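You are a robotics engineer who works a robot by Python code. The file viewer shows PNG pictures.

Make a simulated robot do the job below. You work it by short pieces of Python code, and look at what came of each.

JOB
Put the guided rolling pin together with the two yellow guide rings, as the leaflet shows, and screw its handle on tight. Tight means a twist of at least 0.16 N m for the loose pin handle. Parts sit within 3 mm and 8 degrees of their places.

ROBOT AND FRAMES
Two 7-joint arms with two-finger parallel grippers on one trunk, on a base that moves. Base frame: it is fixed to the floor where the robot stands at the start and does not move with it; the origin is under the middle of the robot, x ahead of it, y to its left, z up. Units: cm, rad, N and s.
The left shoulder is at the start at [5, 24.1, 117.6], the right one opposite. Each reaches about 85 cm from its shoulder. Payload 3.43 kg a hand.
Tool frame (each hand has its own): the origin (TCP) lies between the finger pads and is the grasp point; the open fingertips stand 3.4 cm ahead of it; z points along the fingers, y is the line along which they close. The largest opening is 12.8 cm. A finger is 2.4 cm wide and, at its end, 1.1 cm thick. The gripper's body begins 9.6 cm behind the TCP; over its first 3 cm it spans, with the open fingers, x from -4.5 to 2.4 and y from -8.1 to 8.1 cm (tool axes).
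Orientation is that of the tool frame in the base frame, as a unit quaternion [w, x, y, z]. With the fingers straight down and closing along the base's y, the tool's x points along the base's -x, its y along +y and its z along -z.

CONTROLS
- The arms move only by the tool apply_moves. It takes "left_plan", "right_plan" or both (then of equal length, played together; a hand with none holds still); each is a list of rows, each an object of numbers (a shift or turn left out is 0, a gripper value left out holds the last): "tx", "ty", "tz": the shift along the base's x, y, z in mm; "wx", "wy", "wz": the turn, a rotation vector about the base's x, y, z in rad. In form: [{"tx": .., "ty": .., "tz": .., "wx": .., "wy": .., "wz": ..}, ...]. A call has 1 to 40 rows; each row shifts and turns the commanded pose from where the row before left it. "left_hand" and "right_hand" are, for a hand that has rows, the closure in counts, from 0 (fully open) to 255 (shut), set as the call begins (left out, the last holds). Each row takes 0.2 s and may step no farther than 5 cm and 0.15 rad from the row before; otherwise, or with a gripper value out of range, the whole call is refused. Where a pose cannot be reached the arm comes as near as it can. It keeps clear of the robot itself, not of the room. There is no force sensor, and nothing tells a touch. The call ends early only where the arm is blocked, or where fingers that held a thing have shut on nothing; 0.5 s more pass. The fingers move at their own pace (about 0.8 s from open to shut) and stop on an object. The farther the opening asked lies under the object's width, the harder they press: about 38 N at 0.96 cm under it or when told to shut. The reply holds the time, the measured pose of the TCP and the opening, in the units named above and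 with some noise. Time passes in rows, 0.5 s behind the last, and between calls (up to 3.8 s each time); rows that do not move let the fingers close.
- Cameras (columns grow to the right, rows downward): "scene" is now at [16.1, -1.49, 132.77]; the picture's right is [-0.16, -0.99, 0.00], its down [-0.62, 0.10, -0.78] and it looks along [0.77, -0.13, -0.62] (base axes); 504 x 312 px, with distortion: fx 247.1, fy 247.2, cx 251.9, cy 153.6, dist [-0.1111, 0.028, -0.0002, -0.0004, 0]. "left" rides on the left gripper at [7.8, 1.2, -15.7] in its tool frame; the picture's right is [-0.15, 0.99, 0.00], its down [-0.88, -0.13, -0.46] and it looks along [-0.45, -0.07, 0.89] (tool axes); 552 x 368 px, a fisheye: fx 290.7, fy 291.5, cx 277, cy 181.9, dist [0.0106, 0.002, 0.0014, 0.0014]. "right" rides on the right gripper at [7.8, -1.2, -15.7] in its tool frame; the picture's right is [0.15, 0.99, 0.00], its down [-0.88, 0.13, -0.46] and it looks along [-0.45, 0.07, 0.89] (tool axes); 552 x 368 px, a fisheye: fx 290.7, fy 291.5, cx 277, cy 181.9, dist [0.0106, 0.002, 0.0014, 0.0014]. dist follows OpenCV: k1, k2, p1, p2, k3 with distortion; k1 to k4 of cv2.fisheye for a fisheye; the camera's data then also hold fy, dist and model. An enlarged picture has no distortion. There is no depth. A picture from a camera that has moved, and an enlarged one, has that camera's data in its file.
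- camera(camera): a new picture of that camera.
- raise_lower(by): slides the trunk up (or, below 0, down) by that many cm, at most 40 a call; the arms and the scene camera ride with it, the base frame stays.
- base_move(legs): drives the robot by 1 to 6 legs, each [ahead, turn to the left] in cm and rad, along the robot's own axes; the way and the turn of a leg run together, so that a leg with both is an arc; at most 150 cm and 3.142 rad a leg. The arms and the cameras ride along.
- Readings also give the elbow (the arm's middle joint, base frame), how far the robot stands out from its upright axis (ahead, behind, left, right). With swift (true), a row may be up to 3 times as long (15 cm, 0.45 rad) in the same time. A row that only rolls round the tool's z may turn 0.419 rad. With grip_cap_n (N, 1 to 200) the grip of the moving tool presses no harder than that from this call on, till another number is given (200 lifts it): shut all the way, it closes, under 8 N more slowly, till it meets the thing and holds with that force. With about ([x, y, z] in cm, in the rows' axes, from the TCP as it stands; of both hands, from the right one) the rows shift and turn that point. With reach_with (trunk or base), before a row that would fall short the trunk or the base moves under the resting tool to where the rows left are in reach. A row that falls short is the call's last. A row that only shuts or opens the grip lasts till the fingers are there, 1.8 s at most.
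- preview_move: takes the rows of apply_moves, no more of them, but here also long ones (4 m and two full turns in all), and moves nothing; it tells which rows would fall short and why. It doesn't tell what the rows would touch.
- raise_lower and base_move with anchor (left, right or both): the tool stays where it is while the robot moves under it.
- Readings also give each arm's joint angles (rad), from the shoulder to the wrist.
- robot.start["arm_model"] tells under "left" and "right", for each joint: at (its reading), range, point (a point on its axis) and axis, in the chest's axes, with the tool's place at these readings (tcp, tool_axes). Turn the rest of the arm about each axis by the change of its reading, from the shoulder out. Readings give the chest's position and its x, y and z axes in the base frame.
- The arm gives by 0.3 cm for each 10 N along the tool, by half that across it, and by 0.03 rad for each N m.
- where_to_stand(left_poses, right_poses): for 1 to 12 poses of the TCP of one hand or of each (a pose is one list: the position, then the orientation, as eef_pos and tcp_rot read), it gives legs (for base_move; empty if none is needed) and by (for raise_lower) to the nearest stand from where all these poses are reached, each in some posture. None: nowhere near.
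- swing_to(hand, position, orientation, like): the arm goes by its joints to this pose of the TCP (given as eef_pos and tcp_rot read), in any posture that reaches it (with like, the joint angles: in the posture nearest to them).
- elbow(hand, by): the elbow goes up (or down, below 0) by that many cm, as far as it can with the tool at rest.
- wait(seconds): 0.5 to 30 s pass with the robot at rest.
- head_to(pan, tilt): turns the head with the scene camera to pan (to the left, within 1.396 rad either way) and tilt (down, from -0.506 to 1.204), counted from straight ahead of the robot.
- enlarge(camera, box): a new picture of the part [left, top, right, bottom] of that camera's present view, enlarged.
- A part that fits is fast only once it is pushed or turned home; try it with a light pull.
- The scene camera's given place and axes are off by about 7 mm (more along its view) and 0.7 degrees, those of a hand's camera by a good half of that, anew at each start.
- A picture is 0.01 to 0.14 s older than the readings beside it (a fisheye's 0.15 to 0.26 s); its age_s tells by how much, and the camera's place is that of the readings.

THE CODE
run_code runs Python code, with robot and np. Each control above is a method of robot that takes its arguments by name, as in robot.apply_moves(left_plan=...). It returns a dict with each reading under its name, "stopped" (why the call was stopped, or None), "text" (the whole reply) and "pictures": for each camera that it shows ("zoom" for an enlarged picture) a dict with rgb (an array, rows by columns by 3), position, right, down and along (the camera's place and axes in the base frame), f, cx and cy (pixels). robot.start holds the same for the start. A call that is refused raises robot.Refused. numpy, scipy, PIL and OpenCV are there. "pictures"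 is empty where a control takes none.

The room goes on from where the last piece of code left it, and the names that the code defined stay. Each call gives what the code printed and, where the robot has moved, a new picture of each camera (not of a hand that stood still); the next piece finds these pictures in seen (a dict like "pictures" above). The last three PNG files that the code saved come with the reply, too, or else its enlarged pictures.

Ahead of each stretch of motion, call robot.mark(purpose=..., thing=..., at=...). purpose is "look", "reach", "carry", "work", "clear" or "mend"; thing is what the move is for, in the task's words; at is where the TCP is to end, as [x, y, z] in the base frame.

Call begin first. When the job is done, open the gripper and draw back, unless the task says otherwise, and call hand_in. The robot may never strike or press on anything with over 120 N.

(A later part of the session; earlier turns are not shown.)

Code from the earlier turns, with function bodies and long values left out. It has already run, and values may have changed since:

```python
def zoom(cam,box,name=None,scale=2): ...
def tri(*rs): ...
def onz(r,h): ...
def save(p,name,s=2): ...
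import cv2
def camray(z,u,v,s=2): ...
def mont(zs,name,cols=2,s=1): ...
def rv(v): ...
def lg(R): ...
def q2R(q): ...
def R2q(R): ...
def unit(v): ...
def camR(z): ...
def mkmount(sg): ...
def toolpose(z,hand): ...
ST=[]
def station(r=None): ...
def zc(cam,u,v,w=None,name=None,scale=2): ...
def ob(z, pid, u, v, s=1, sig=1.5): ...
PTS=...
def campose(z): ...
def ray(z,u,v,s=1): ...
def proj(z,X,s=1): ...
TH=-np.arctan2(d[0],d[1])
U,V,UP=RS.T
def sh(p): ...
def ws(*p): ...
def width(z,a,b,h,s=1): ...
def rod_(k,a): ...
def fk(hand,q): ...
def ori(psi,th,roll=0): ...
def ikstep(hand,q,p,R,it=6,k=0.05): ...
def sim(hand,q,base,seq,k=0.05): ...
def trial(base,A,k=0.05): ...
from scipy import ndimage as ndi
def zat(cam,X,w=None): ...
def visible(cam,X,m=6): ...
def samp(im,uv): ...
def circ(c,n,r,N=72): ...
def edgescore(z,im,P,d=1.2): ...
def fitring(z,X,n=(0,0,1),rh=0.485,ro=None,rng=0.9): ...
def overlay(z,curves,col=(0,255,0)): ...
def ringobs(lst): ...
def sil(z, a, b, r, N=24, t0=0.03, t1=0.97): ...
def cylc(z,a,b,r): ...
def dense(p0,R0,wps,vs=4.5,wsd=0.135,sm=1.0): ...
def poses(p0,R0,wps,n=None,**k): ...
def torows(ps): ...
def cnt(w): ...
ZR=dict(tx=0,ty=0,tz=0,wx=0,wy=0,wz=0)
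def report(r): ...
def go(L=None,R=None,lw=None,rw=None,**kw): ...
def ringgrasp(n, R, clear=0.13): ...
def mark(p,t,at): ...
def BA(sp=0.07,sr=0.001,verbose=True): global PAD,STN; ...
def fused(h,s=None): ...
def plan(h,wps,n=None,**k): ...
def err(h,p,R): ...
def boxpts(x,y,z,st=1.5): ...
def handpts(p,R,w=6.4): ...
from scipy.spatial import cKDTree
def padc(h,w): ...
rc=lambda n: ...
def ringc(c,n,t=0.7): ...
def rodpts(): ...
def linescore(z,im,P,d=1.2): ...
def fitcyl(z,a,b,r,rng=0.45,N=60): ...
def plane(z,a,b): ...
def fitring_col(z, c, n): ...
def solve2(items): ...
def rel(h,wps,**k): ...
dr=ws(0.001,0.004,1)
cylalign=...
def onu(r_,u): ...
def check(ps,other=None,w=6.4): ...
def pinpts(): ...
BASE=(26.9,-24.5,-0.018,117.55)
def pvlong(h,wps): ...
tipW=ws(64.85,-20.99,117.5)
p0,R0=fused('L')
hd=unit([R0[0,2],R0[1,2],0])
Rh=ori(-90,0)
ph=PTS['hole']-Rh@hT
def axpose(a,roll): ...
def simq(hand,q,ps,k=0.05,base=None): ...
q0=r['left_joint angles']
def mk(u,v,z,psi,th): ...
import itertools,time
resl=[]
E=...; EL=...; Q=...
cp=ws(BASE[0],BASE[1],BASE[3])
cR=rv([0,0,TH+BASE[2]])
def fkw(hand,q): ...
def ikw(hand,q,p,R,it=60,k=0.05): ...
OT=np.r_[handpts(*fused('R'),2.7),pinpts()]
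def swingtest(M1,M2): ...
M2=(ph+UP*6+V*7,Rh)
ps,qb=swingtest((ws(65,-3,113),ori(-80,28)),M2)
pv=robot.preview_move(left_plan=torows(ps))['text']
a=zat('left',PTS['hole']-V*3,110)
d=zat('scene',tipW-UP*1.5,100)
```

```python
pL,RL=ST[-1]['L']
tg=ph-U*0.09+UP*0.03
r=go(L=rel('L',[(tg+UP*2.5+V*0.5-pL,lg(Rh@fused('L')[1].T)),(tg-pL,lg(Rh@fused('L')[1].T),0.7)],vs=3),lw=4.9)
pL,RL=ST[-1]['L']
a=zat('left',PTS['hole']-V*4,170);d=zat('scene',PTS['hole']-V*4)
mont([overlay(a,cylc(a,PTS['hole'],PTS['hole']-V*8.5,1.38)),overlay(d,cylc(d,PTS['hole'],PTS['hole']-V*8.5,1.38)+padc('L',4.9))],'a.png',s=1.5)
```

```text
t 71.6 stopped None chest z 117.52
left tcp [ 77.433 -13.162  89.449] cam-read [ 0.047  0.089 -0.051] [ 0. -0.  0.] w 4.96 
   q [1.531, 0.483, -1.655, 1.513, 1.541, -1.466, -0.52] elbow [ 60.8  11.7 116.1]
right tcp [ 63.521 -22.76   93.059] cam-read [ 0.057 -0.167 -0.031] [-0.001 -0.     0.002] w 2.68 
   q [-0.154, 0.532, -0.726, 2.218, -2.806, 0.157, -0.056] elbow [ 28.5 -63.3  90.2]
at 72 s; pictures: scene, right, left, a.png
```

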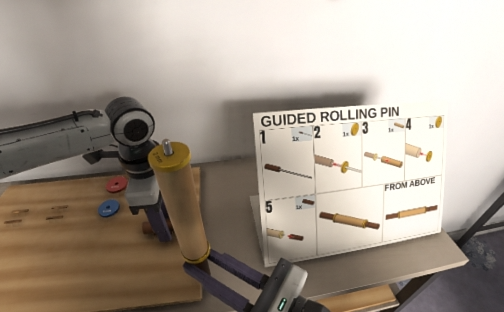

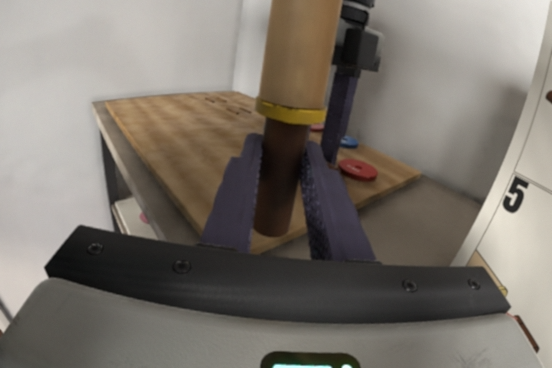

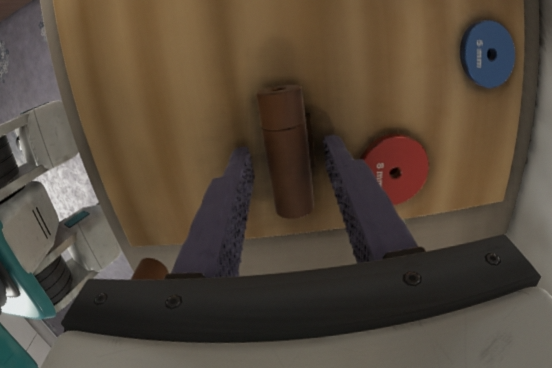

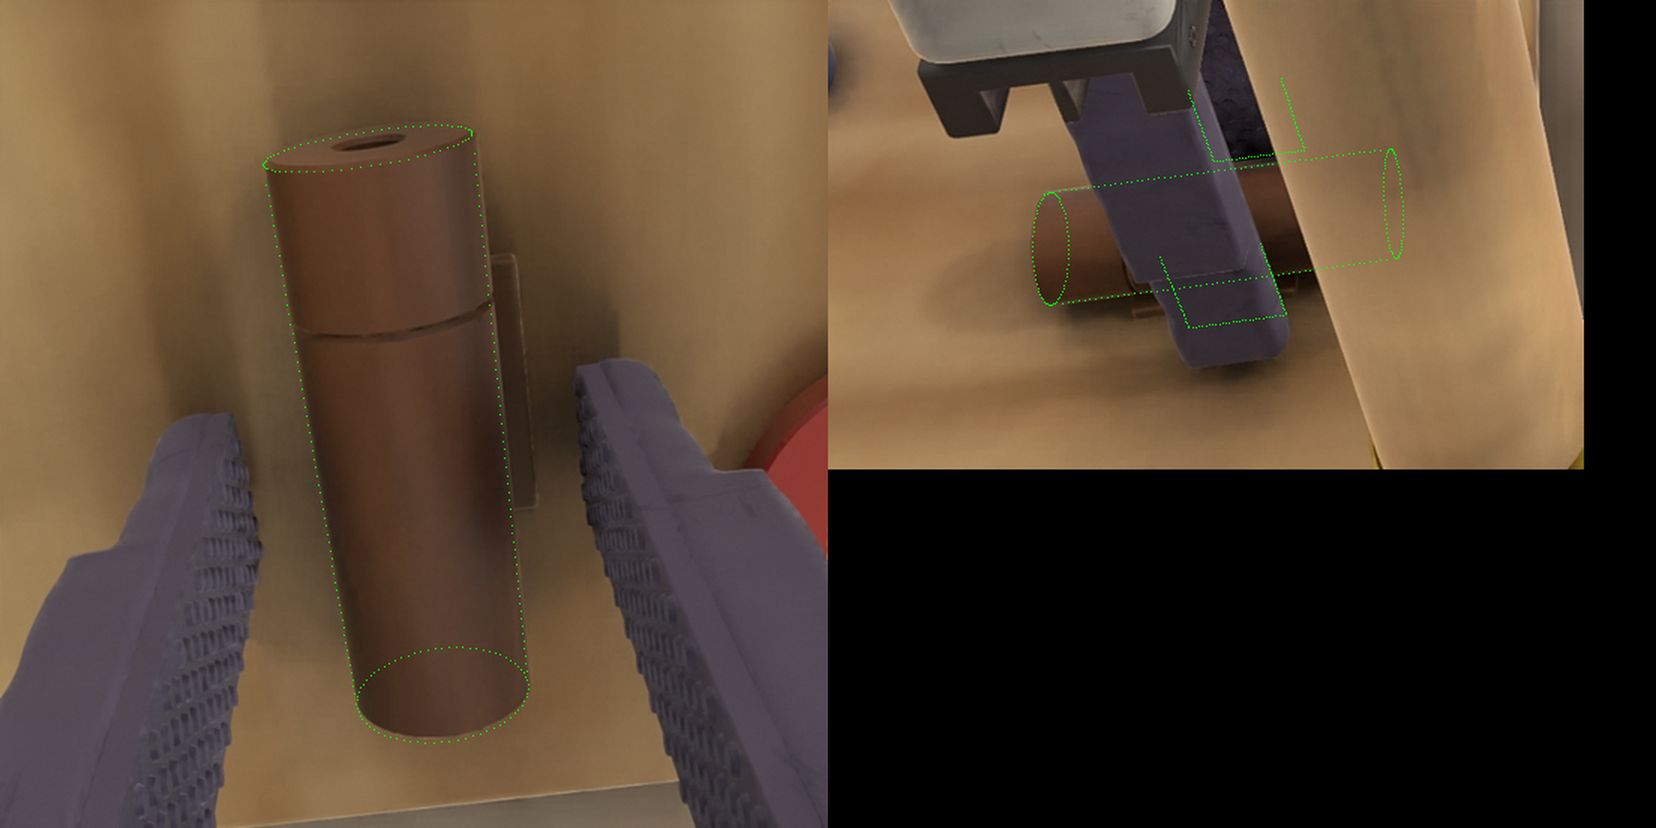

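```python
r=go(L=[ZR],lw=0)
pL,RL=ST[-1]['L']; hT=np.array([4.76,0,2.75])
a=zat('left',PTS['hole']-V*4,170); save(overlay(a,cylc(a,pL+RL@hT,pL+RL@(hT-[8.45,0,0]),1.39)),'a.png')
p0,R0=fused('L'); OT=np.r_[handpts(*fused('R'),2.7),pinpts()]
for psi0,psi1 in [(-60,-140),(-68,-140),(-75,-150)]:
    Rv=ori(psi0,90); pt=tipW+UP*1.6-Rv@hT
    ps=poses(p0,R0,[(p0+UP*3,R0,0.6),(ws(73,-9,108),ori(-88,45)),(pt+V*5+U*1+UP*0.5,ori(psi0-8,84)),(pt,Rv,0.7)])
    ps2=[(tipW+UP*h-Rv@hT,Rv) for h in (0.5,-1)]+[(tipW-UP*1-ori(s_,90)@hT,ori(s_,90)) for s_ in np.arange(psi0-7,psi1-1,-7)]
    check(ps,OT,2.7);check(ps2)
    Q,E,EL=simq('left',r['left_joint angles'],ps+ps2); print(np.c_[Q,E,EL].round(2)[len(ps)-6::2])
    print(robot.preview_move(left_plan=torows(ps+ps2))['text'])
```

```text
t 72.7 stopped None chest z 117.52
left tcp [ 77.463 -13.152  89.451] cam-read [ 0.039  0.093 -0.059] [-0.    -0.    -0.002] w 2.64 
   q [1.531, 0.483, -1.655, 1.511, 1.541, -1.466, -0.52] elbow [ 60.8  11.7 116.1]
right tcp [ 63.52  -22.753  93.057] cam-read [ 0.058 -0.16  -0.033] [-0.001 -0.    -0.001] w 2.68 
   q [-0.154, 0.532, -0.726, 2.218, -2.806, 0.157, -0.056] elbow [ 28.5 -63.3  90.2]
wall shelf 6.8 {'wall': 24.4, 'back': 14.0, 'board': 13.7, 'leaf': 14.2, 'other': 2.6} 17 rows
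wall shelf 11.3 {'wall': 30.0, 'back': 8.7, 'board': 24.4, 'leaf': 16.8, 'other': 99.0} 12 rows
[[  1.41   1.43  -1.04   2.27   2.42  -0.63  -0.63   0.    39.02  29.85 117.57]
 [  1.49   1.45  -1.12   2.49   1.98  -0.29  -0.11   0.    38.43  29.97 117.97]
 [  1.48   1.37  -1.15   2.51   0.99  -0.29   0.84   6.54  40.87  29.38 117.67]
 [  1.34   1.39  -1.14   2.51   0.77  -0.24   0.95   8.56  40.2   29.55 116.71]
 [  1.22   1.34  -1.03   2.4    2.55  -0.3   -0.87   0.    41.55  29.1  115.43]
 [  1.09   1.17  -0.88   2.16   2.71  -0.66  -1.07   0.    45.32  27.27 112.46]
 [  1.1    0.98  -0.85   1.91   2.74  -1.    -1.11   0.    49.97  24.05 110.36]
 [  1.16   0.77  -0.85   1.65   2.74  -1.32  -1.13   0.    54.56  19.62 109.38]
 [  1.22   0.56  -0.86   1.38   2.74  -1.62  -1.14   0.    58.5   14.24 109.59]]
left hand would fall short: row 16, 17, 19 (row 16: joint 4 at its end (1 is at the shoulder); short by 1.3 cm and 0.035 rad; another posture of the arm reaches the last pose; with reach_with the robot looks for a place from which the rows are in reach)
wall shelf 6.8 {'wall': 24.1, 'back': 14.0, 'board': 13.7, 'leaf': 14.2, 'other': 2.6} 17 rows
wall shelf 11.3 {'wall': 30.0, 'back': 8.4, 'board': 24.4, 'leaf': 16.6, 'other': 99.0} 11 rows
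[[  1.37   1.37  -1.01   2.16   2.55  -0.76  -0.79   0.    40.81  29.39 116.99]
 [  1.35   1.4   -1.02   2.37   2.49  -0.4   -0.67   0.    39.79  29.67 117.1 ]
 [  1.52   1.37  -1.23   2.47   2.04  -0.19  -0.24   0.    40.96  29.36 117.84]
 [  1.4    1.38  -1.22   2.49   2.09  -0.15  -0.38   0.    40.55  29.47 116.92]
 [  1.03   1.23  -0.83   2.26   2.61  -0.52  -0.96   0.    43.69  28.01 112.67]
 [  1.03   1.04  -0.78   2.02   2.67  -0.88  -1.05   0.    48.13  25.18 110.  ]
 [  1.09   0.83  -0.78   1.76   2.69  -1.2   -1.08   0.    52.79  21.11 108.6 ]
 [  1.16   0.63  -0.8    1.5    2.7   -1.51  -1.11   0.    57.    16.1  108.52]
 [  1.25   0.42  -0.82   1.22   2.71  -1.8   -1.13   0.    60.34  10.37 109.61]]
every row is in reach
wall shelf 6.8 {'wall': 23.9, 'back': 14.0, 'board': 13.7, 'leaf': 14.2, 'other': 2.6} 16 rows
wall shelf 11.3 {'wall': 30.0, 'back': 6.5, 'board': 24.4, 'leaf': 15.1, 'other': 99.0} 11 rows
[[  1.36   1.29  -1.01   2.05   2.59  -0.9   -0.87   0.    42.99  28.67 116.44]
 [  1.28   1.34  -0.95   2.24   2.67  -0.58  -0.88   0.    41.59  29.13 116.16]
 [  1.3    1.31  -1.02   2.36   2.51  -0.35  -0.74   0.    42.33  28.88 116.01]
 [  1.16   1.32  -0.97   2.38   2.54  -0.33  -0.87   0.    41.82  28.97 114.86]
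 [  1.06   1.15  -0.84   2.14   2.69  -0.69  -1.05   0.    45.72  26.95 111.8 ]
 [  1.08   0.95  -0.82   1.89   2.71  -1.03  -1.09   0.    50.39  23.56 109.75]
 [  1.14   0.74  -0.83   1.63   2.72  -1.35  -1.12   0.    54.92  19.02 108.93]
 [  1.22   0.54  -0.84   1.36   2.73  -1.65  -1.13   0.    58.77  13.6  109.32]
 [  1.3    0.33  -0.85   1.07   2.74  -1.95  -1.15   0.    61.59   7.49 110.83]]
every row is in reach
at 73 s; pictures: scene, right, left, a.png
```

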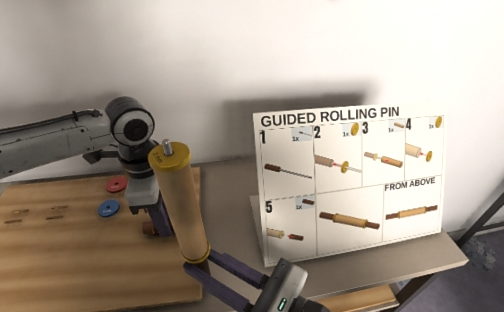

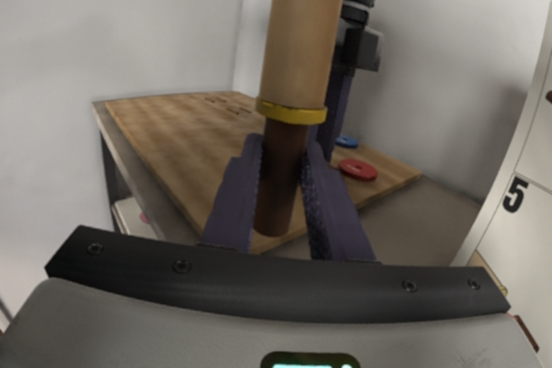

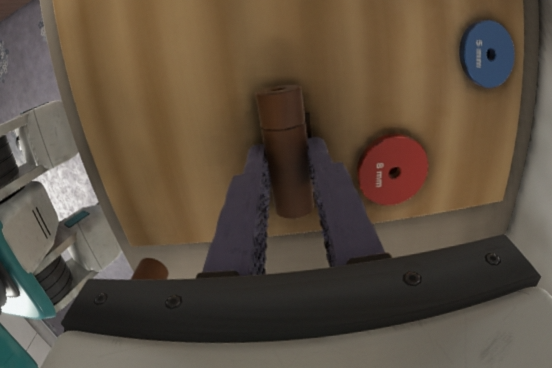

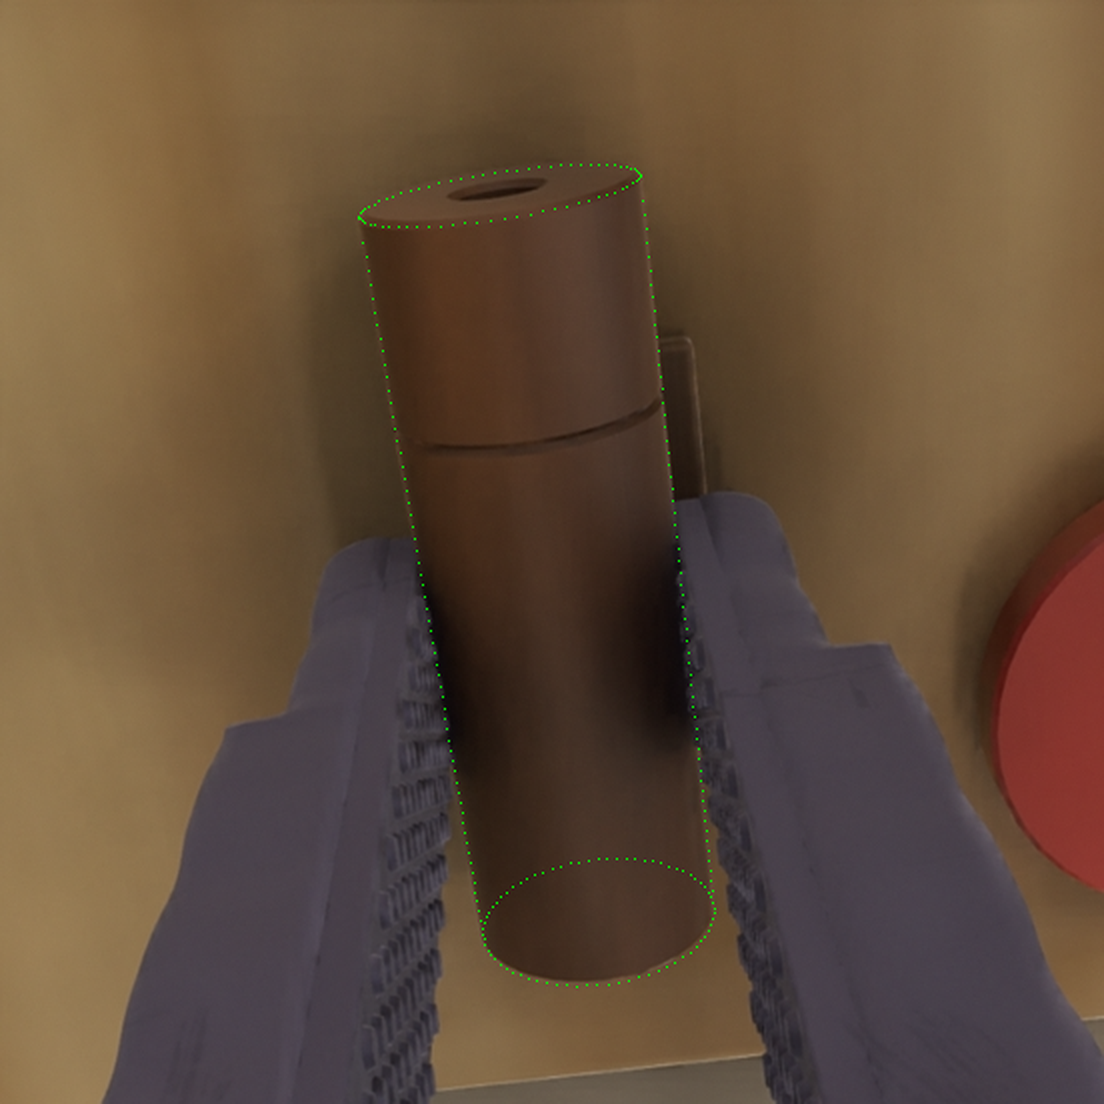

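```python
psi0=-76; Rv=ori(psi0,90); pt=tipW+UP*1.5-Rv@hT
ps=poses(p0,R0,[(p0+UP*3,R0,0.6),(ws(73,-9,108),ori(-88,45)),(pt+V*5+U*1+UP*0.5,ori(psi0-8,84)),(pt,Rv,0.7)])
check(ps,OT,2.7); T=cKDTree(OT); print([round(float(T.query(p+R@hT)[0]),1) for p,R in ps])
mark('carry','loose pin handle',pt)
r=go(L=torows(ps)); err('L',pt,Rv)
dl,bp=cylalign(hT,8.45,1.39,lo=0.7)
```

```text
wall shelf 6.8 {'wall': 23.9, 'back': 14.0, 'board': 13.7, 'leaf': 14.2, 'other': 2.6} 16 rows
[16.3, 16.3, 16.2, 16.0, 15.2, 14.6, 14.2, 13.8, 13.0, 11.3, 9.2, 7.2, 5.2, 4.2, 2.9, 1.6, 1.6]
t 76.2 stopped None chest z 117.77
left tcp [ 64.137 -18.34  123.769] cam-read [-0.168 -0.01  -0.071] [0.003 0.    0.001] w 2.61 
   q [1.302, 1.306, -1.026, 2.342, 2.56, -0.375, -0.806] elbow [ 42.2  29.1 116. ]
right tcp [ 63.533 -22.761  93.058] cam-read [ 0.069 -0.161 -0.032] [-0.001 -0.     0.002] w 2.68 
   q [-0.154, 0.534, -0.73, 2.213, -2.82, 0.152, -0.042] elbow [ 28.4 -63.4  90.5]
err L [0.033 0.005 0.045] [ 0.005  0.    -0.002]
  cyl left off [0.141 0.151] r 0.342 score 14.8
  cyl left off [0.006 0.009] r 1.394 score 24.6
left [-0.978 -0.209  0.002] -0.0836713616608785
  cyl scene off [0.044 0.044] r 0.362 score 17.8
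  cyl scene off [-0.086 -0.089] r 1.383 score 17.4
scene [ 0.244 -0.97   0.004] -0.13905670310472132
shift [-0.052 -0.156  0.001] part n [ 0.    -0.006  1.   ]
at 76 s; pictures: scene, left, a.png
```

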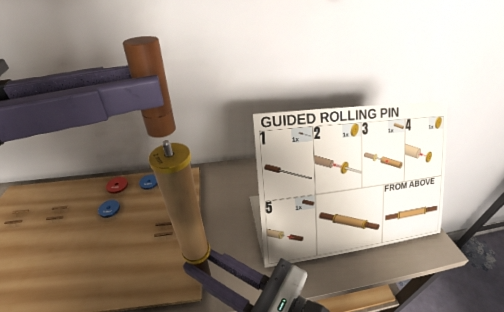

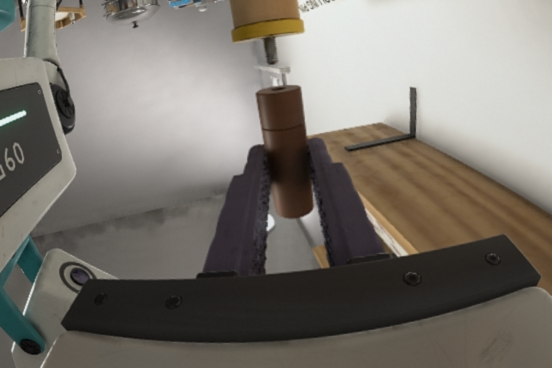

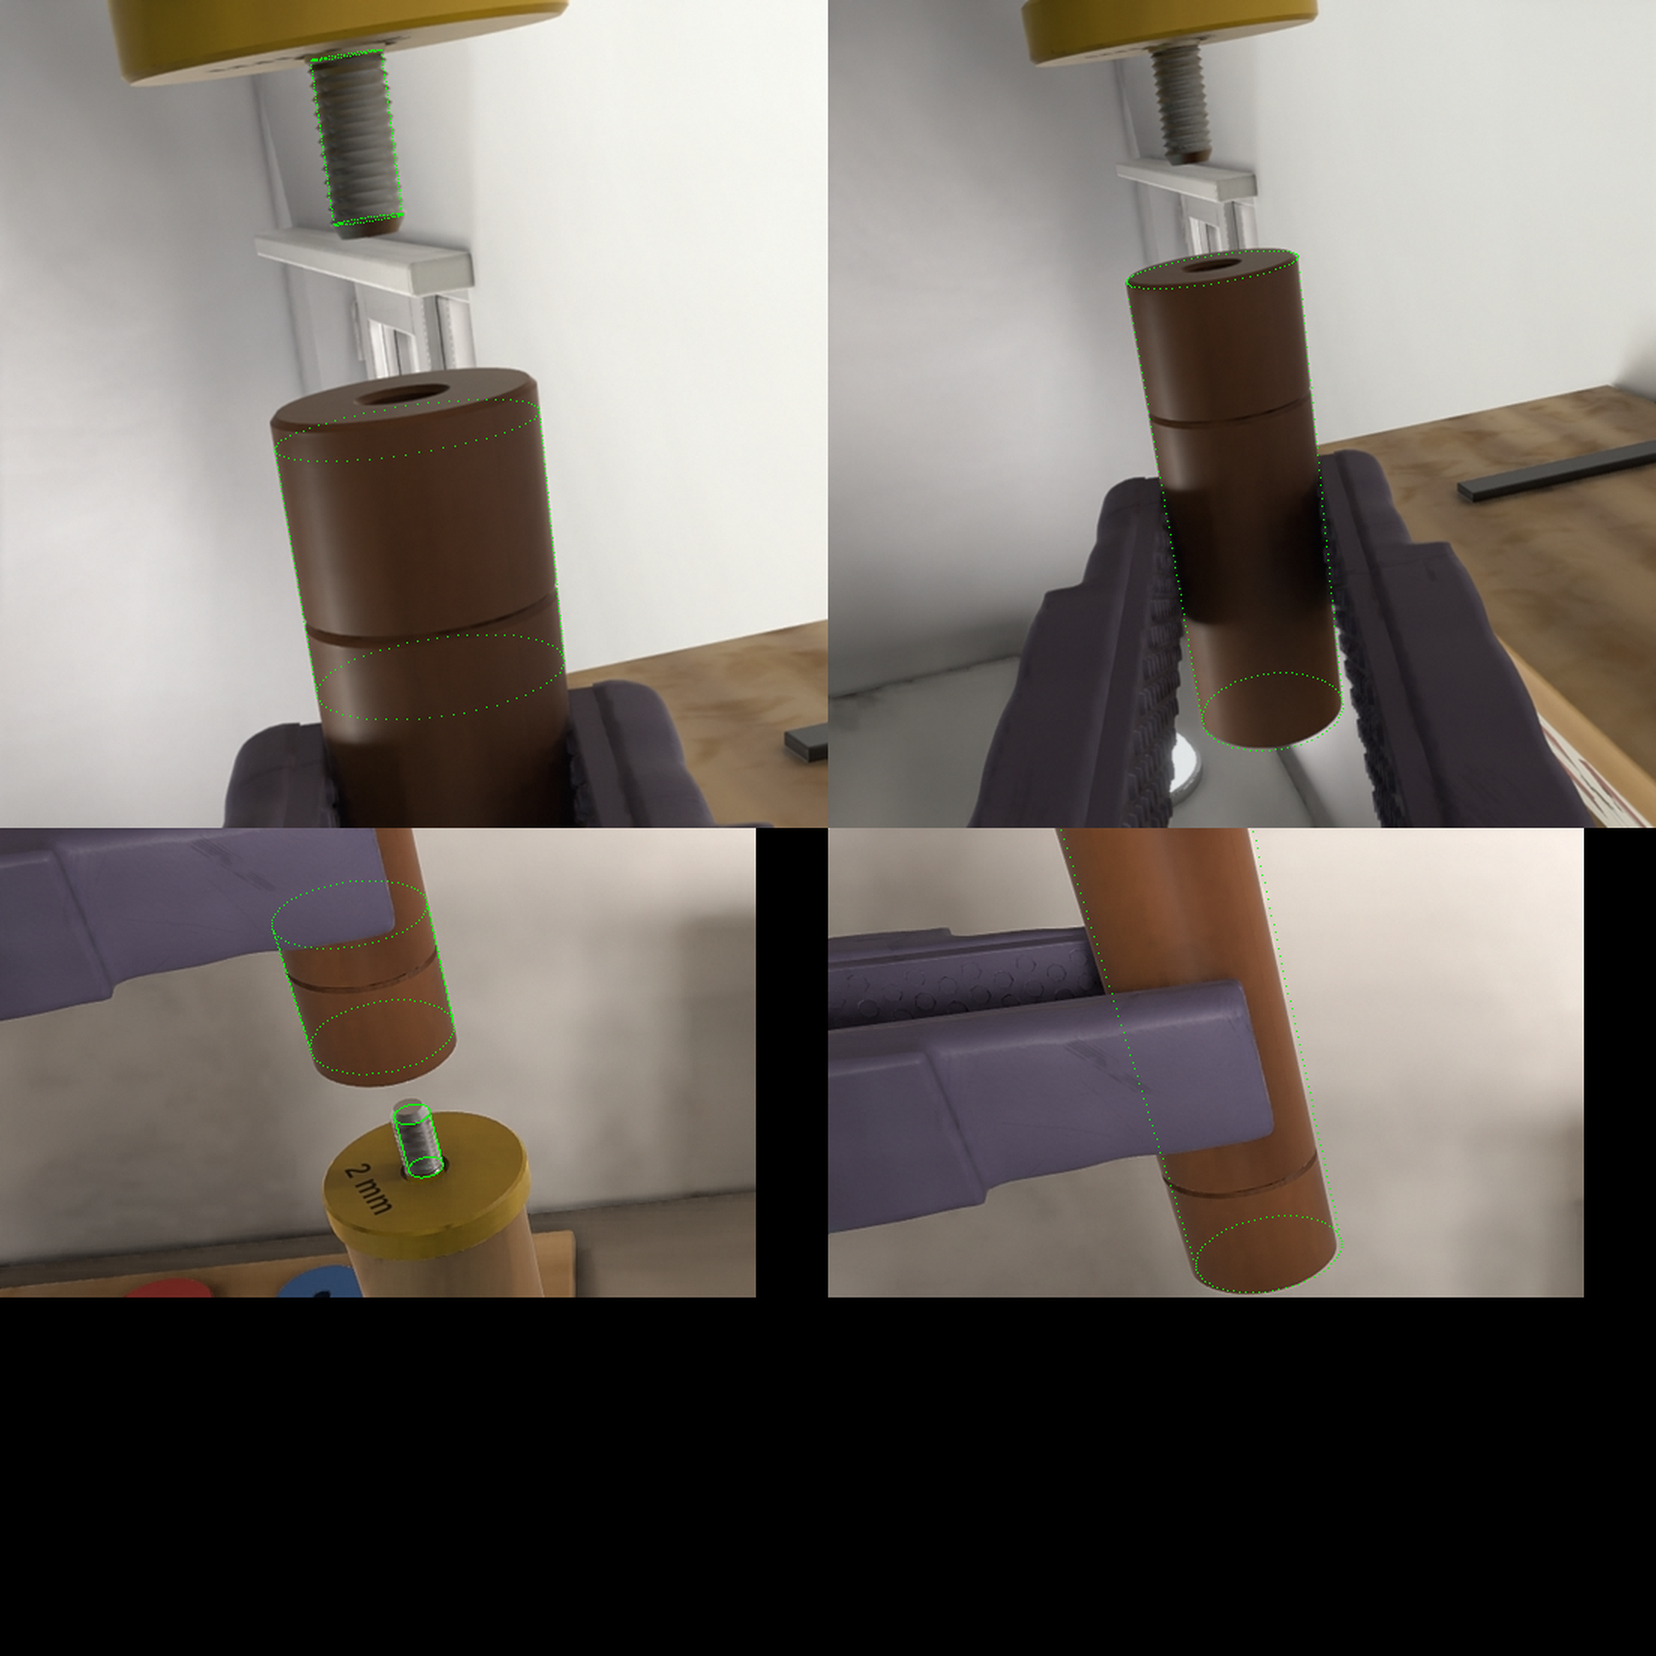

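```python
def relabout(h,T,wps,**k):
    p,R=fused(h); c=p+R@T; out=[]
    for w in wps:
        R1=rv(w[1])@R if w[1] is not None else R; out.append((c+np.array(w[0])-R1@T,R1)+tuple(w[2:]))
    return torows(poses(p,R,out,**k))
mark('carry','loose pin handle',fused('L')[0]-UP*2.5)
r=go(L=relabout('L',hT,[(dl*0.95-dr*1.3,-U*0.006)],vs=0.8,sm=0.5))
pL,RL=ST[-1]['L']; m=pL+RL@hT
dl,bp=cylalign(hT,8.45,1.39,lo=0.7)
```

```text
t 77.2 stopped None chest z 117.35
left tcp [ 64.227 -18.44  122.435] cam-read [ 0.039 -0.188 -0.125] [ 0.001 -0.     0.001] w 2.61 
   q [1.203, 1.3, -0.965, 2.351, 2.55, -0.367, -0.836] elbow [ 42.3  28.6 114.7]
right tcp [ 63.522 -22.763  93.076] cam-read [ 0.057 -0.161 -0.034] [-0.001 -0.    -0.001] w 2.68 
   q [-0.152, 0.532, -0.728, 2.222, -2.819, 0.161, -0.04] elbow [ 28.1 -63.3  90.2]
  cyl left off [-0.149 -0.138] r 0.356 score 16.5
  cyl left off [0.005 0.008] r 1.394 score 24.1
left [-0.975 -0.22   0.002] 0.1415000507738302
  cyl scene off [-0.005 -0.013] r 0.41 score 13.9
  cyl scene off [-0.134 -0.137] r 1.39 score 17.3
scene [ 0.245 -0.969  0.004] 0.009844662429453123
shift [ 0.135  0.044 -0.   ] part n [-0.001  0.001  1.   ]
at 77 s; pictures: scene, right, left, a.png
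```

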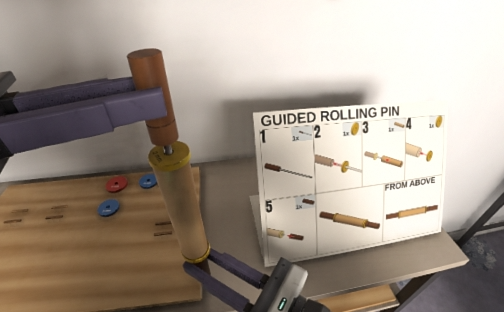

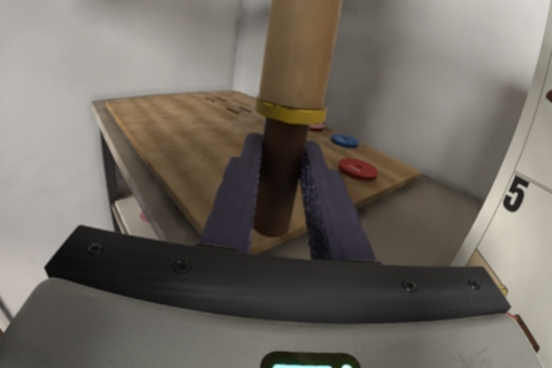

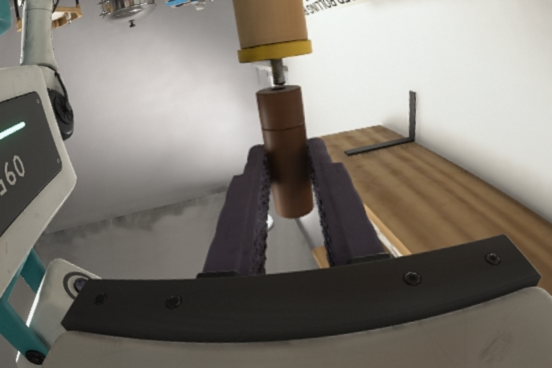

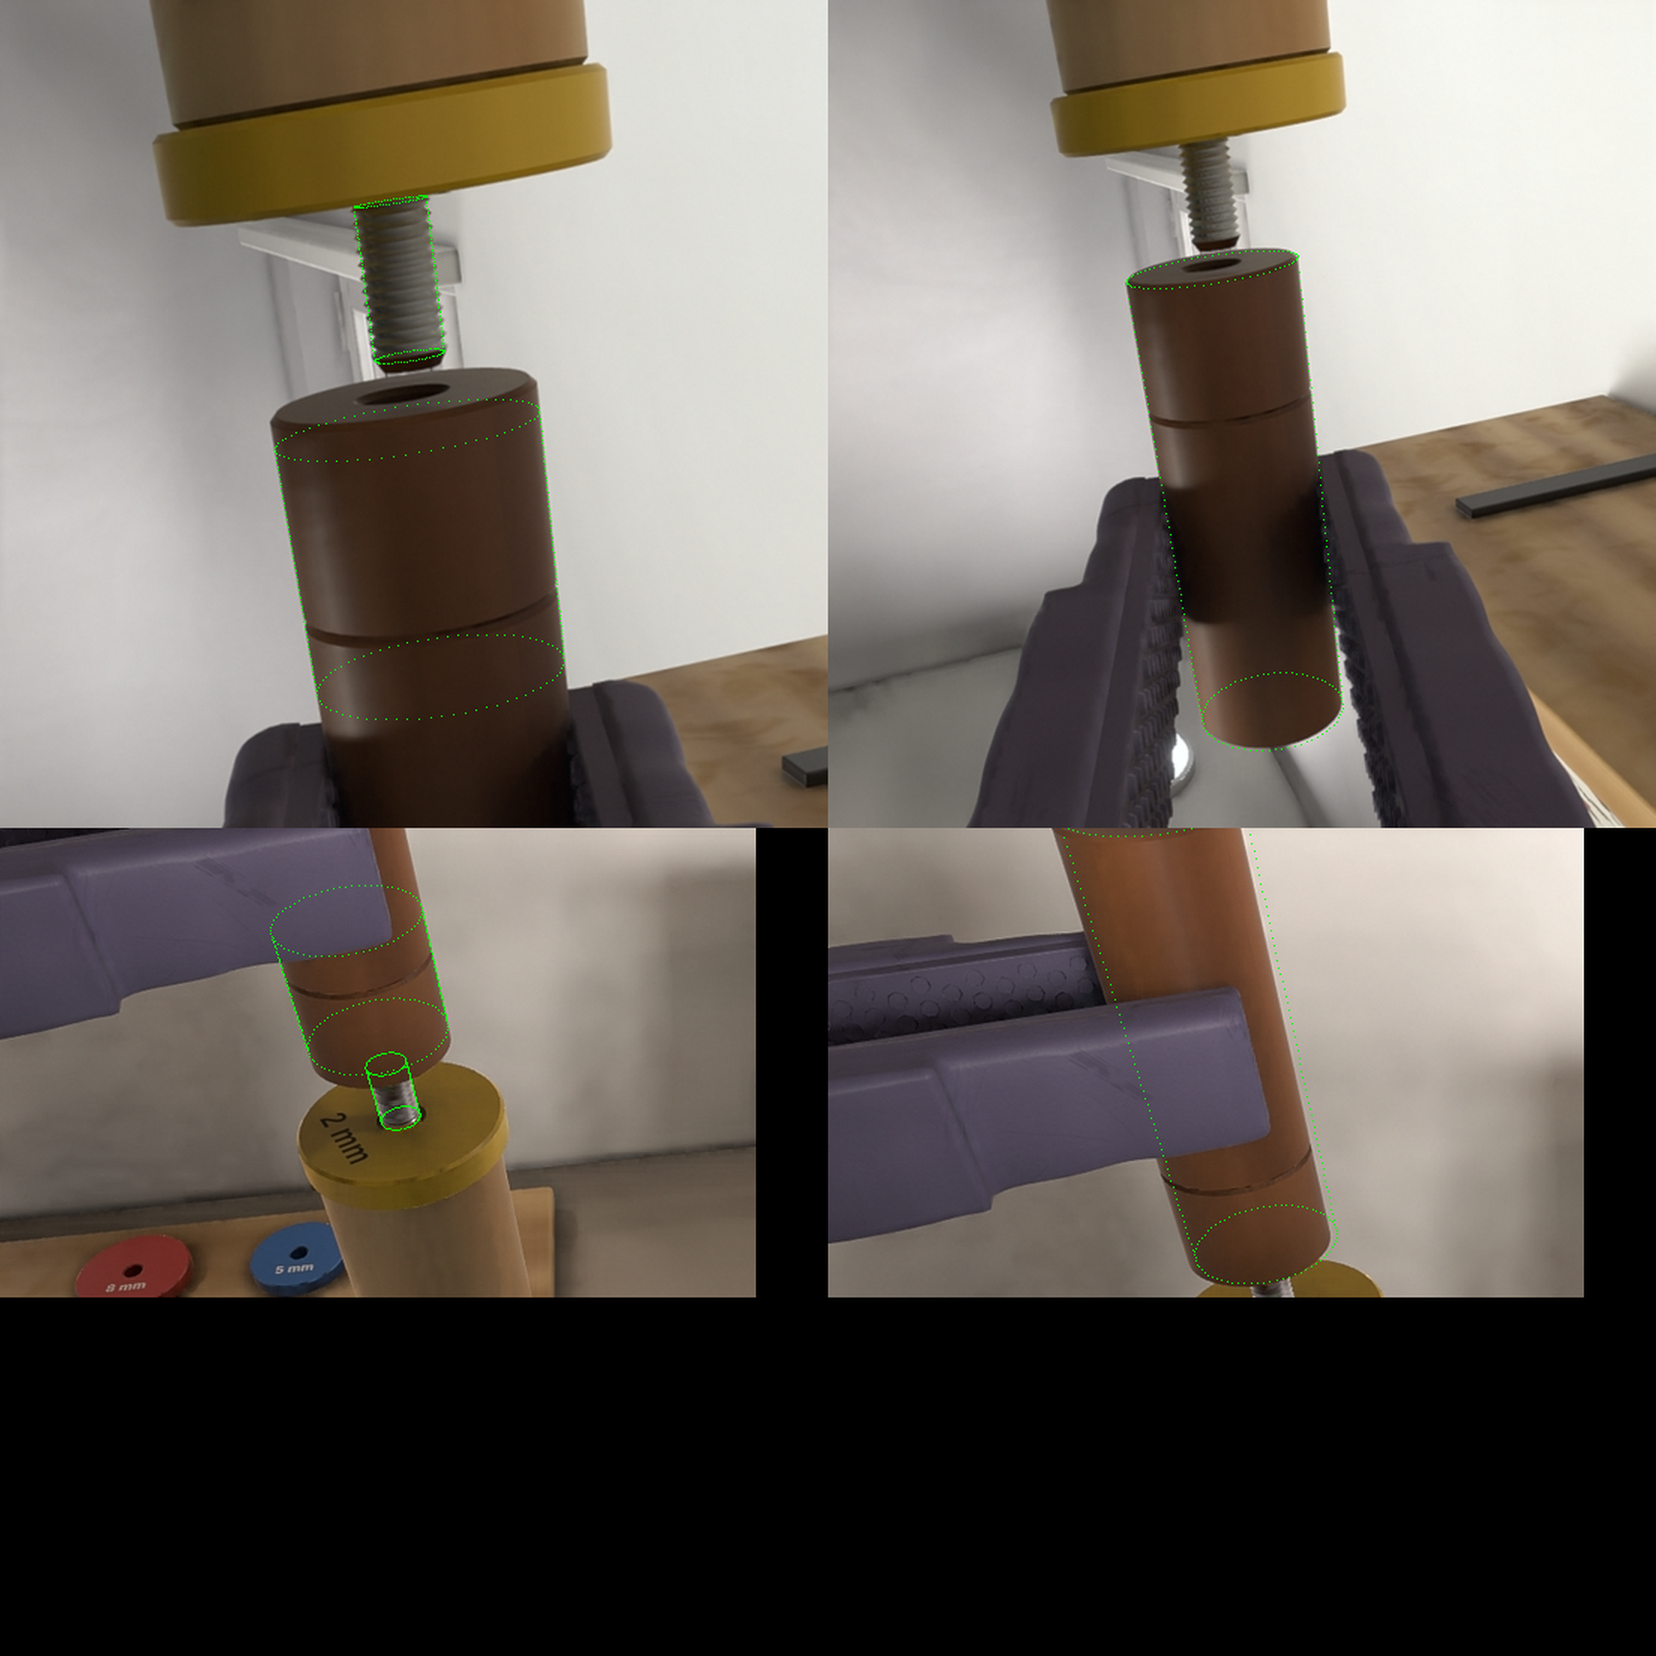

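```python
def look(name='a.png'):
    a=zc('left',278,80,110); d=zc('scene',166,140,100); mont([a,d],name,s=1.5); return a,d
r=go(L=rel('L',[(dl*0.85-dr*0.05,None),(dl*0.85-dr*0.75,None)],vs=0.3,sm=0.3))
LK=[look()]
```

```text
t 78.2 stopped None chest z 117.35
left tcp [ 64.233 -18.377 121.834] cam-read [-0.052 -0.017  0.114] [ 0.001 -0.002  0.   ] w 2.61 
   q [1.166, 1.299, -0.958, 2.351, 2.56, -0.363, -0.873] elbow [ 42.1  28.9 114.6]
right tcp [ 63.537 -22.758  93.05 ] cam-read [ 0.063 -0.169 -0.03 ] [-0.    -0.001  0.002] w 2.68 
   q [-0.152, 0.532, -0.728, 2.222, -2.819, 0.161, -0.04] elbow [ 28.1 -63.3  90.2]
at 78 s; pictures: scene, right, left, a.png
```

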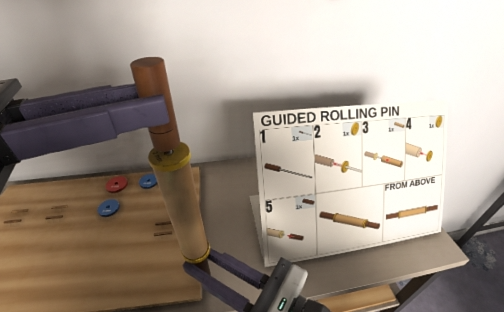

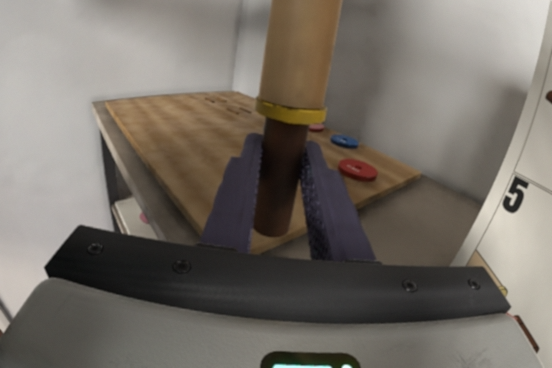

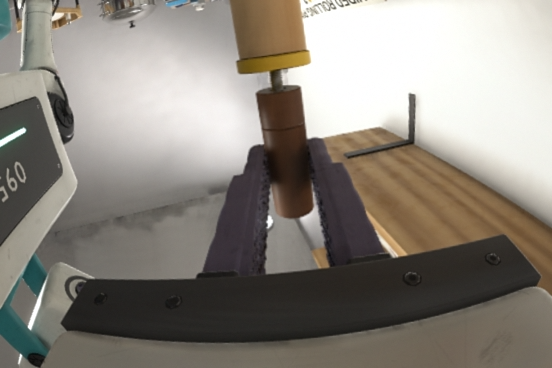

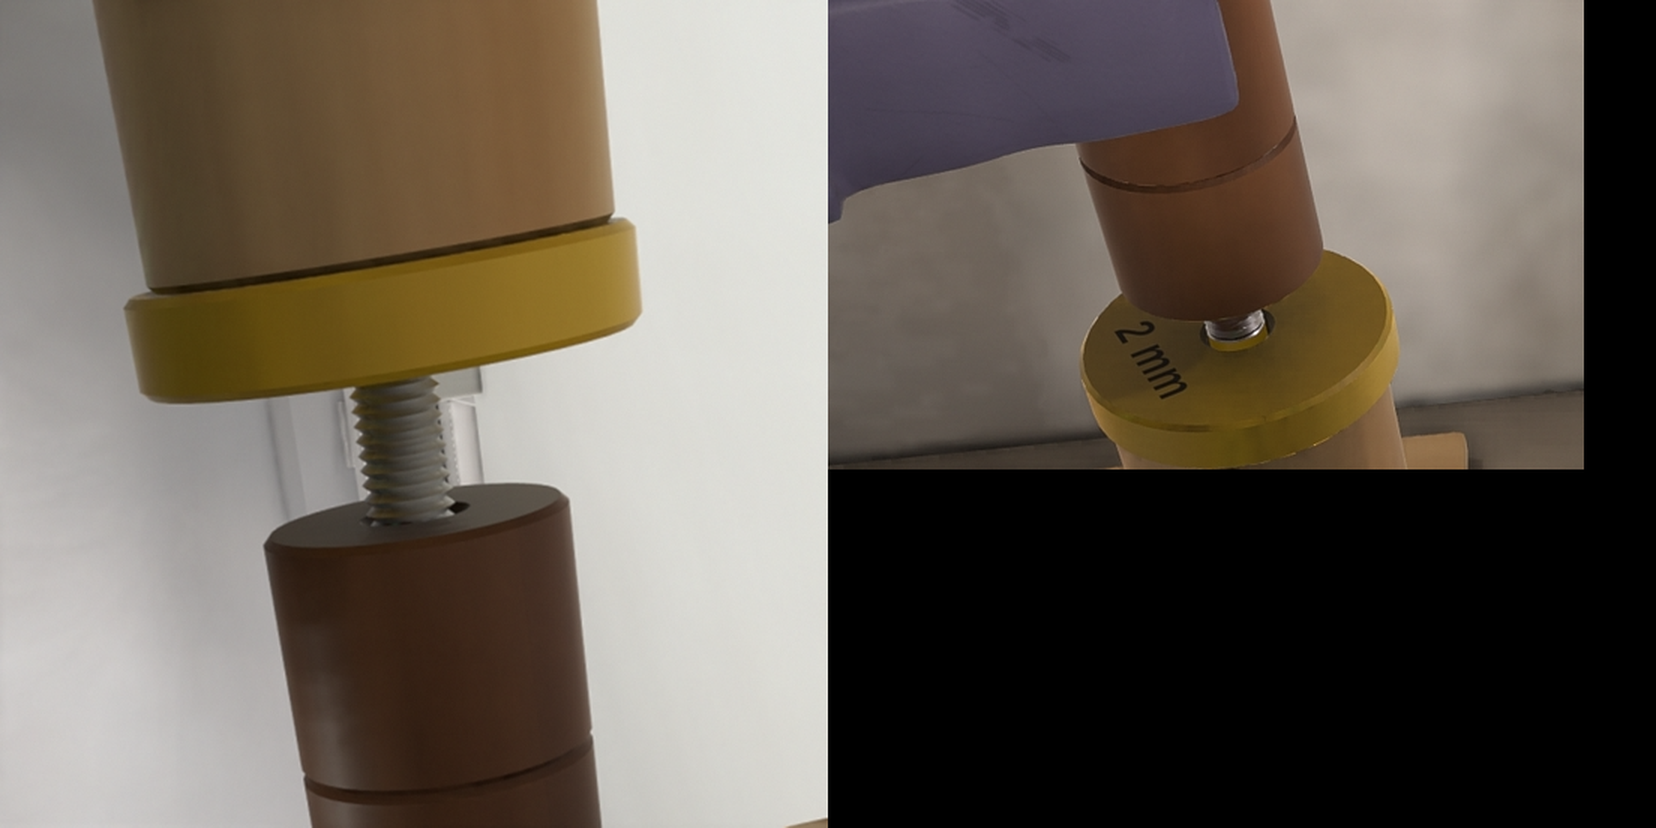

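```python
def ymask(z):
    hsv=cv2.cvtColor(z['rgb'],cv2.COLOR_RGB2HSV); m=(hsv[...,0]>=20)&(hsv[...,0]<=32)&(hsv[...,1]>170)
    m=ndi.binary_opening(m,iterations=2); l,n=ndi.label(m); return l==(np.argmax(np.bincount(l.ravel())[1:])+1)
def ycen(z): return np.array(ndi.center_of_mass(ymask(z)))[::-1]
y0=ycen(LK[0][0]); AXI=unit([25,154])
def gap(z): d=ycen(z)-y0; return 1.42-(d@AXI)/73.3,(d@[AXI[1],-AXI[0]])/73.3
g=1.42
for i in range(3):
    r=go(L=rel('L',[(-dr*0.35-U*(0.03 if i==0 else 0),None)],vs=0.3,sm=0))
    LK.append(look()); g2=gap(LK[-1][0]); print('gap',g2,'advance',g-g2[0])
    adv=g-g2[0]; g=g2[0]
    if adv<0.25: break
```

```text
t 78.9 stopped None chest z 117.35
left tcp [ 64.335 -18.369 121.308] cam-read [-0.     0.069  0.018] [0.001 0.    0.   ] w 2.61 
   q [1.145, 1.3, -0.951, 2.354, 2.566, -0.36, -0.894] elbow [ 42.3  28.7 114.5]
right tcp [ 63.529 -22.758  93.056] cam-read [ 0.065 -0.167 -0.034] [-0.    -0.    -0.001] w 2.68 
   q [-0.152, 0.532, -0.728, 2.222, -2.819, 0.161, -0.04] elbow [ 28.1 -63.3  90.2]
gap (np.float64(0.812345717525786), np.float64(-0.027270374191368036)) advance 0.6076542824742139
t 79.6 stopped None chest z 117.35
left tcp [ 64.183 -18.343 121.047] cam-read [-0.043  0.036  0.097] [-0.001  0.003 -0.001] w 2.61 
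   q [1.127, 1.3, -0.946, 2.354, 2.573, -0.36, -0.908] elbow [ 42.1  28.6 114. ]
right tcp [ 63.46  -22.604  92.842] cam-read [ 0.12   0.288 -0.058] [0.001 0.001 0.003] w 2.68 
   q [-0.154, 0.534, -0.728, 2.218, -2.819, 0.157, -0.04] elbow [ 28.1 -63.3  90.2]
gap (np.float64(0.4884918475015976), np.float64(0.007997709454940147)) advance 0.3238538700241884
t 80.4 stopped None chest z 117.35
left tcp [ 64.336 -18.319 120.868] cam-read [ 0.031 -0.052 -0.172] [ 0.001  0.001 -0.   ] w 2.61 
   q [1.115, 1.302, -0.939, 2.356, 2.578, -0.356, -0.918] elbow [ 42.1  28.8 114.2]
right tcp [ 63.534 -22.851  92.789] cam-read [ 0.051 -0.139  0.099] [ 0.    -0.001  0.003] w 2.68 
   q [-0.154, 0.536, -0.73, 2.217, -2.819, 0.155, -0.042] elbow [ 28.1 -63.3  90.2]
gap (np.float64(0.4858901239455987), np.float64(0.00895551389171095)) advance 0.0026017235559988583
at 80 s; pictures: scene, right, left, a.png
```

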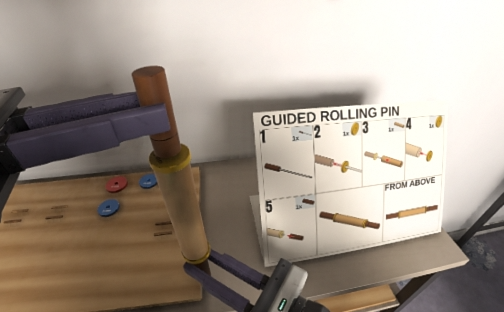

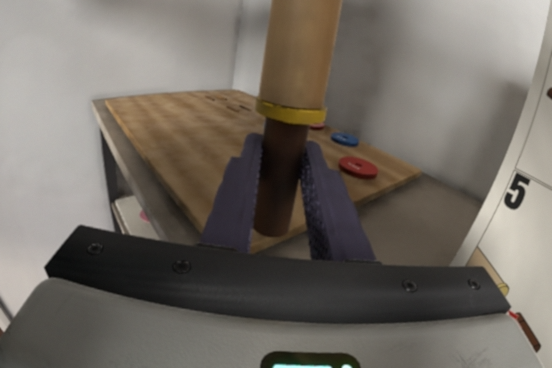

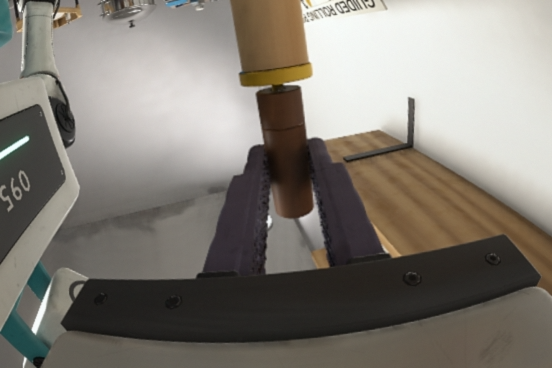

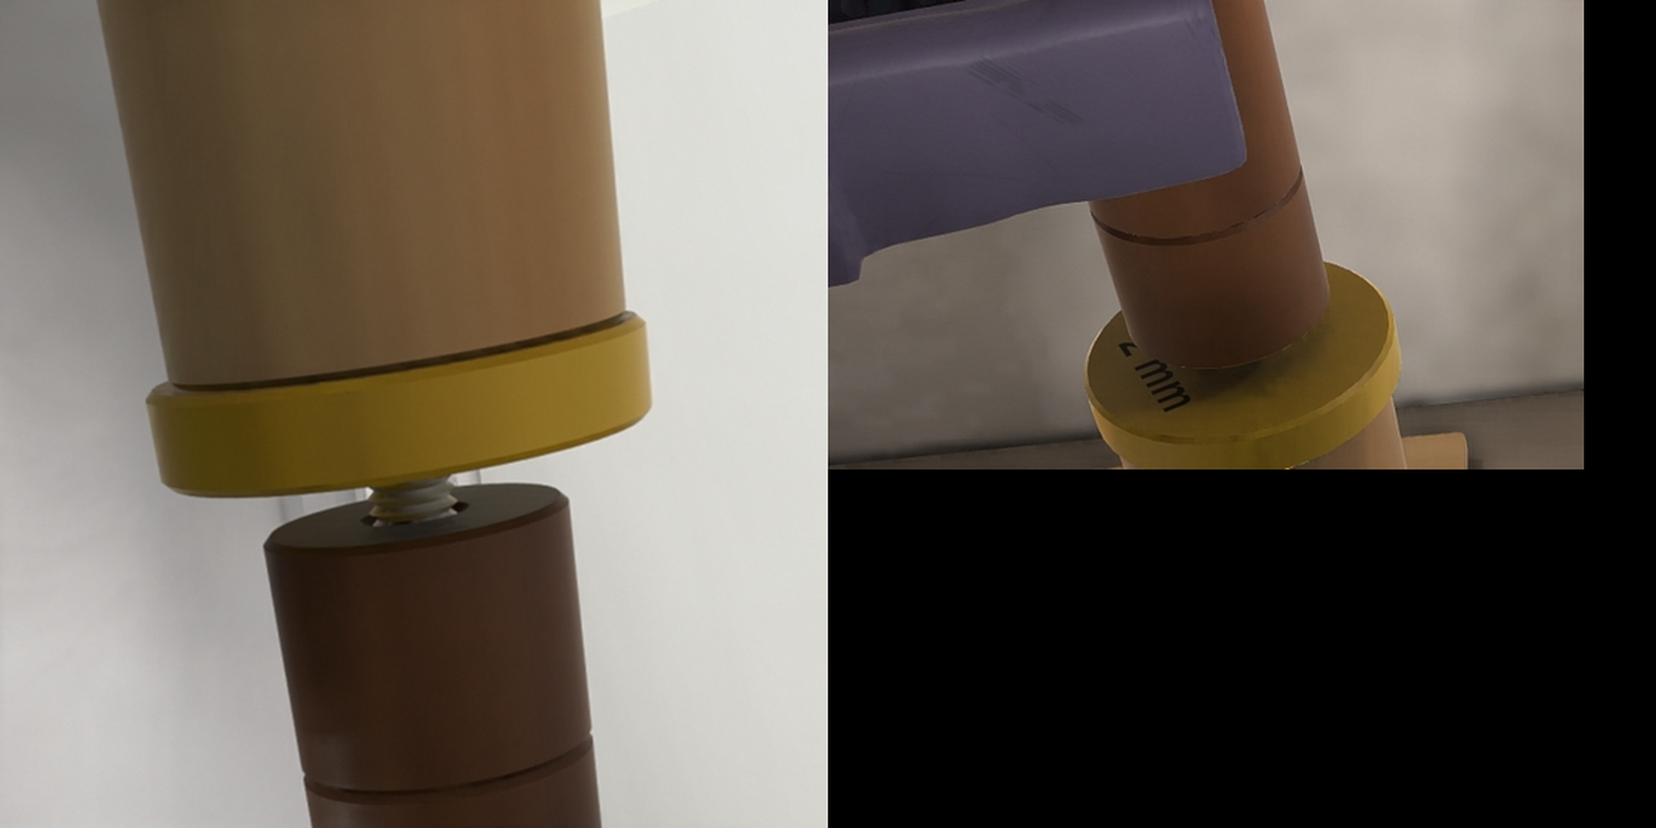

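```python
hT=np.array([4.76,0,2.71])
rows=relabout('L',hT,[(dr*0.08*min(1,s_/15),-dr*np.radians(s_)) for s_ in range(3,58,3)],wsd=0.1)
pv=robot.preview_move(left_plan=rows)['text'];print(len(rows),pv)
p0,R0=fused('L'); R1=rv(-dr*np.radians(57))@R0; p1=p0+(R0-R1)@hT; check([(p1,R1)])
if pv.startswith('every'):
    mark('work','loose pin handle',p1)
    r=go(L=rows); LK.append(look()); print('gap',gap(LK[-1][0]))
```

```text
13 every row is in reach
wall shelf 11.7 {'wall': 35.3, 'back': 9.9, 'board': 24.0, 'leaf': 17.5, 'other': 99.0} 0 rows
t 83.3 stopped None chest z 117.55
left tcp [ 66.736 -18.991 120.939] cam-read [-0.068  0.038 -0.041] [ 0.001 -0.002  0.001] w 2.61 
   q [1.133, 0.422, -0.651, 1.318, 2.602, -1.745, -1.04] elbow [ 59.6  10.8 106.9]
right tcp [ 63.573 -22.719  92.933] cam-read [0.066 0.072 0.023] [ 0.001  0.003 -0.001] w 2.68 
   q [-0.155, 0.532, -0.728, 2.218, -2.82, 0.161, -0.042] elbow [ 28.2 -63.2  90.5]
gap (np.float64(0.4593006362021411), np.float64(-0.04836224820623269))
at 83 s; pictures: scene, right, left, a.png
```

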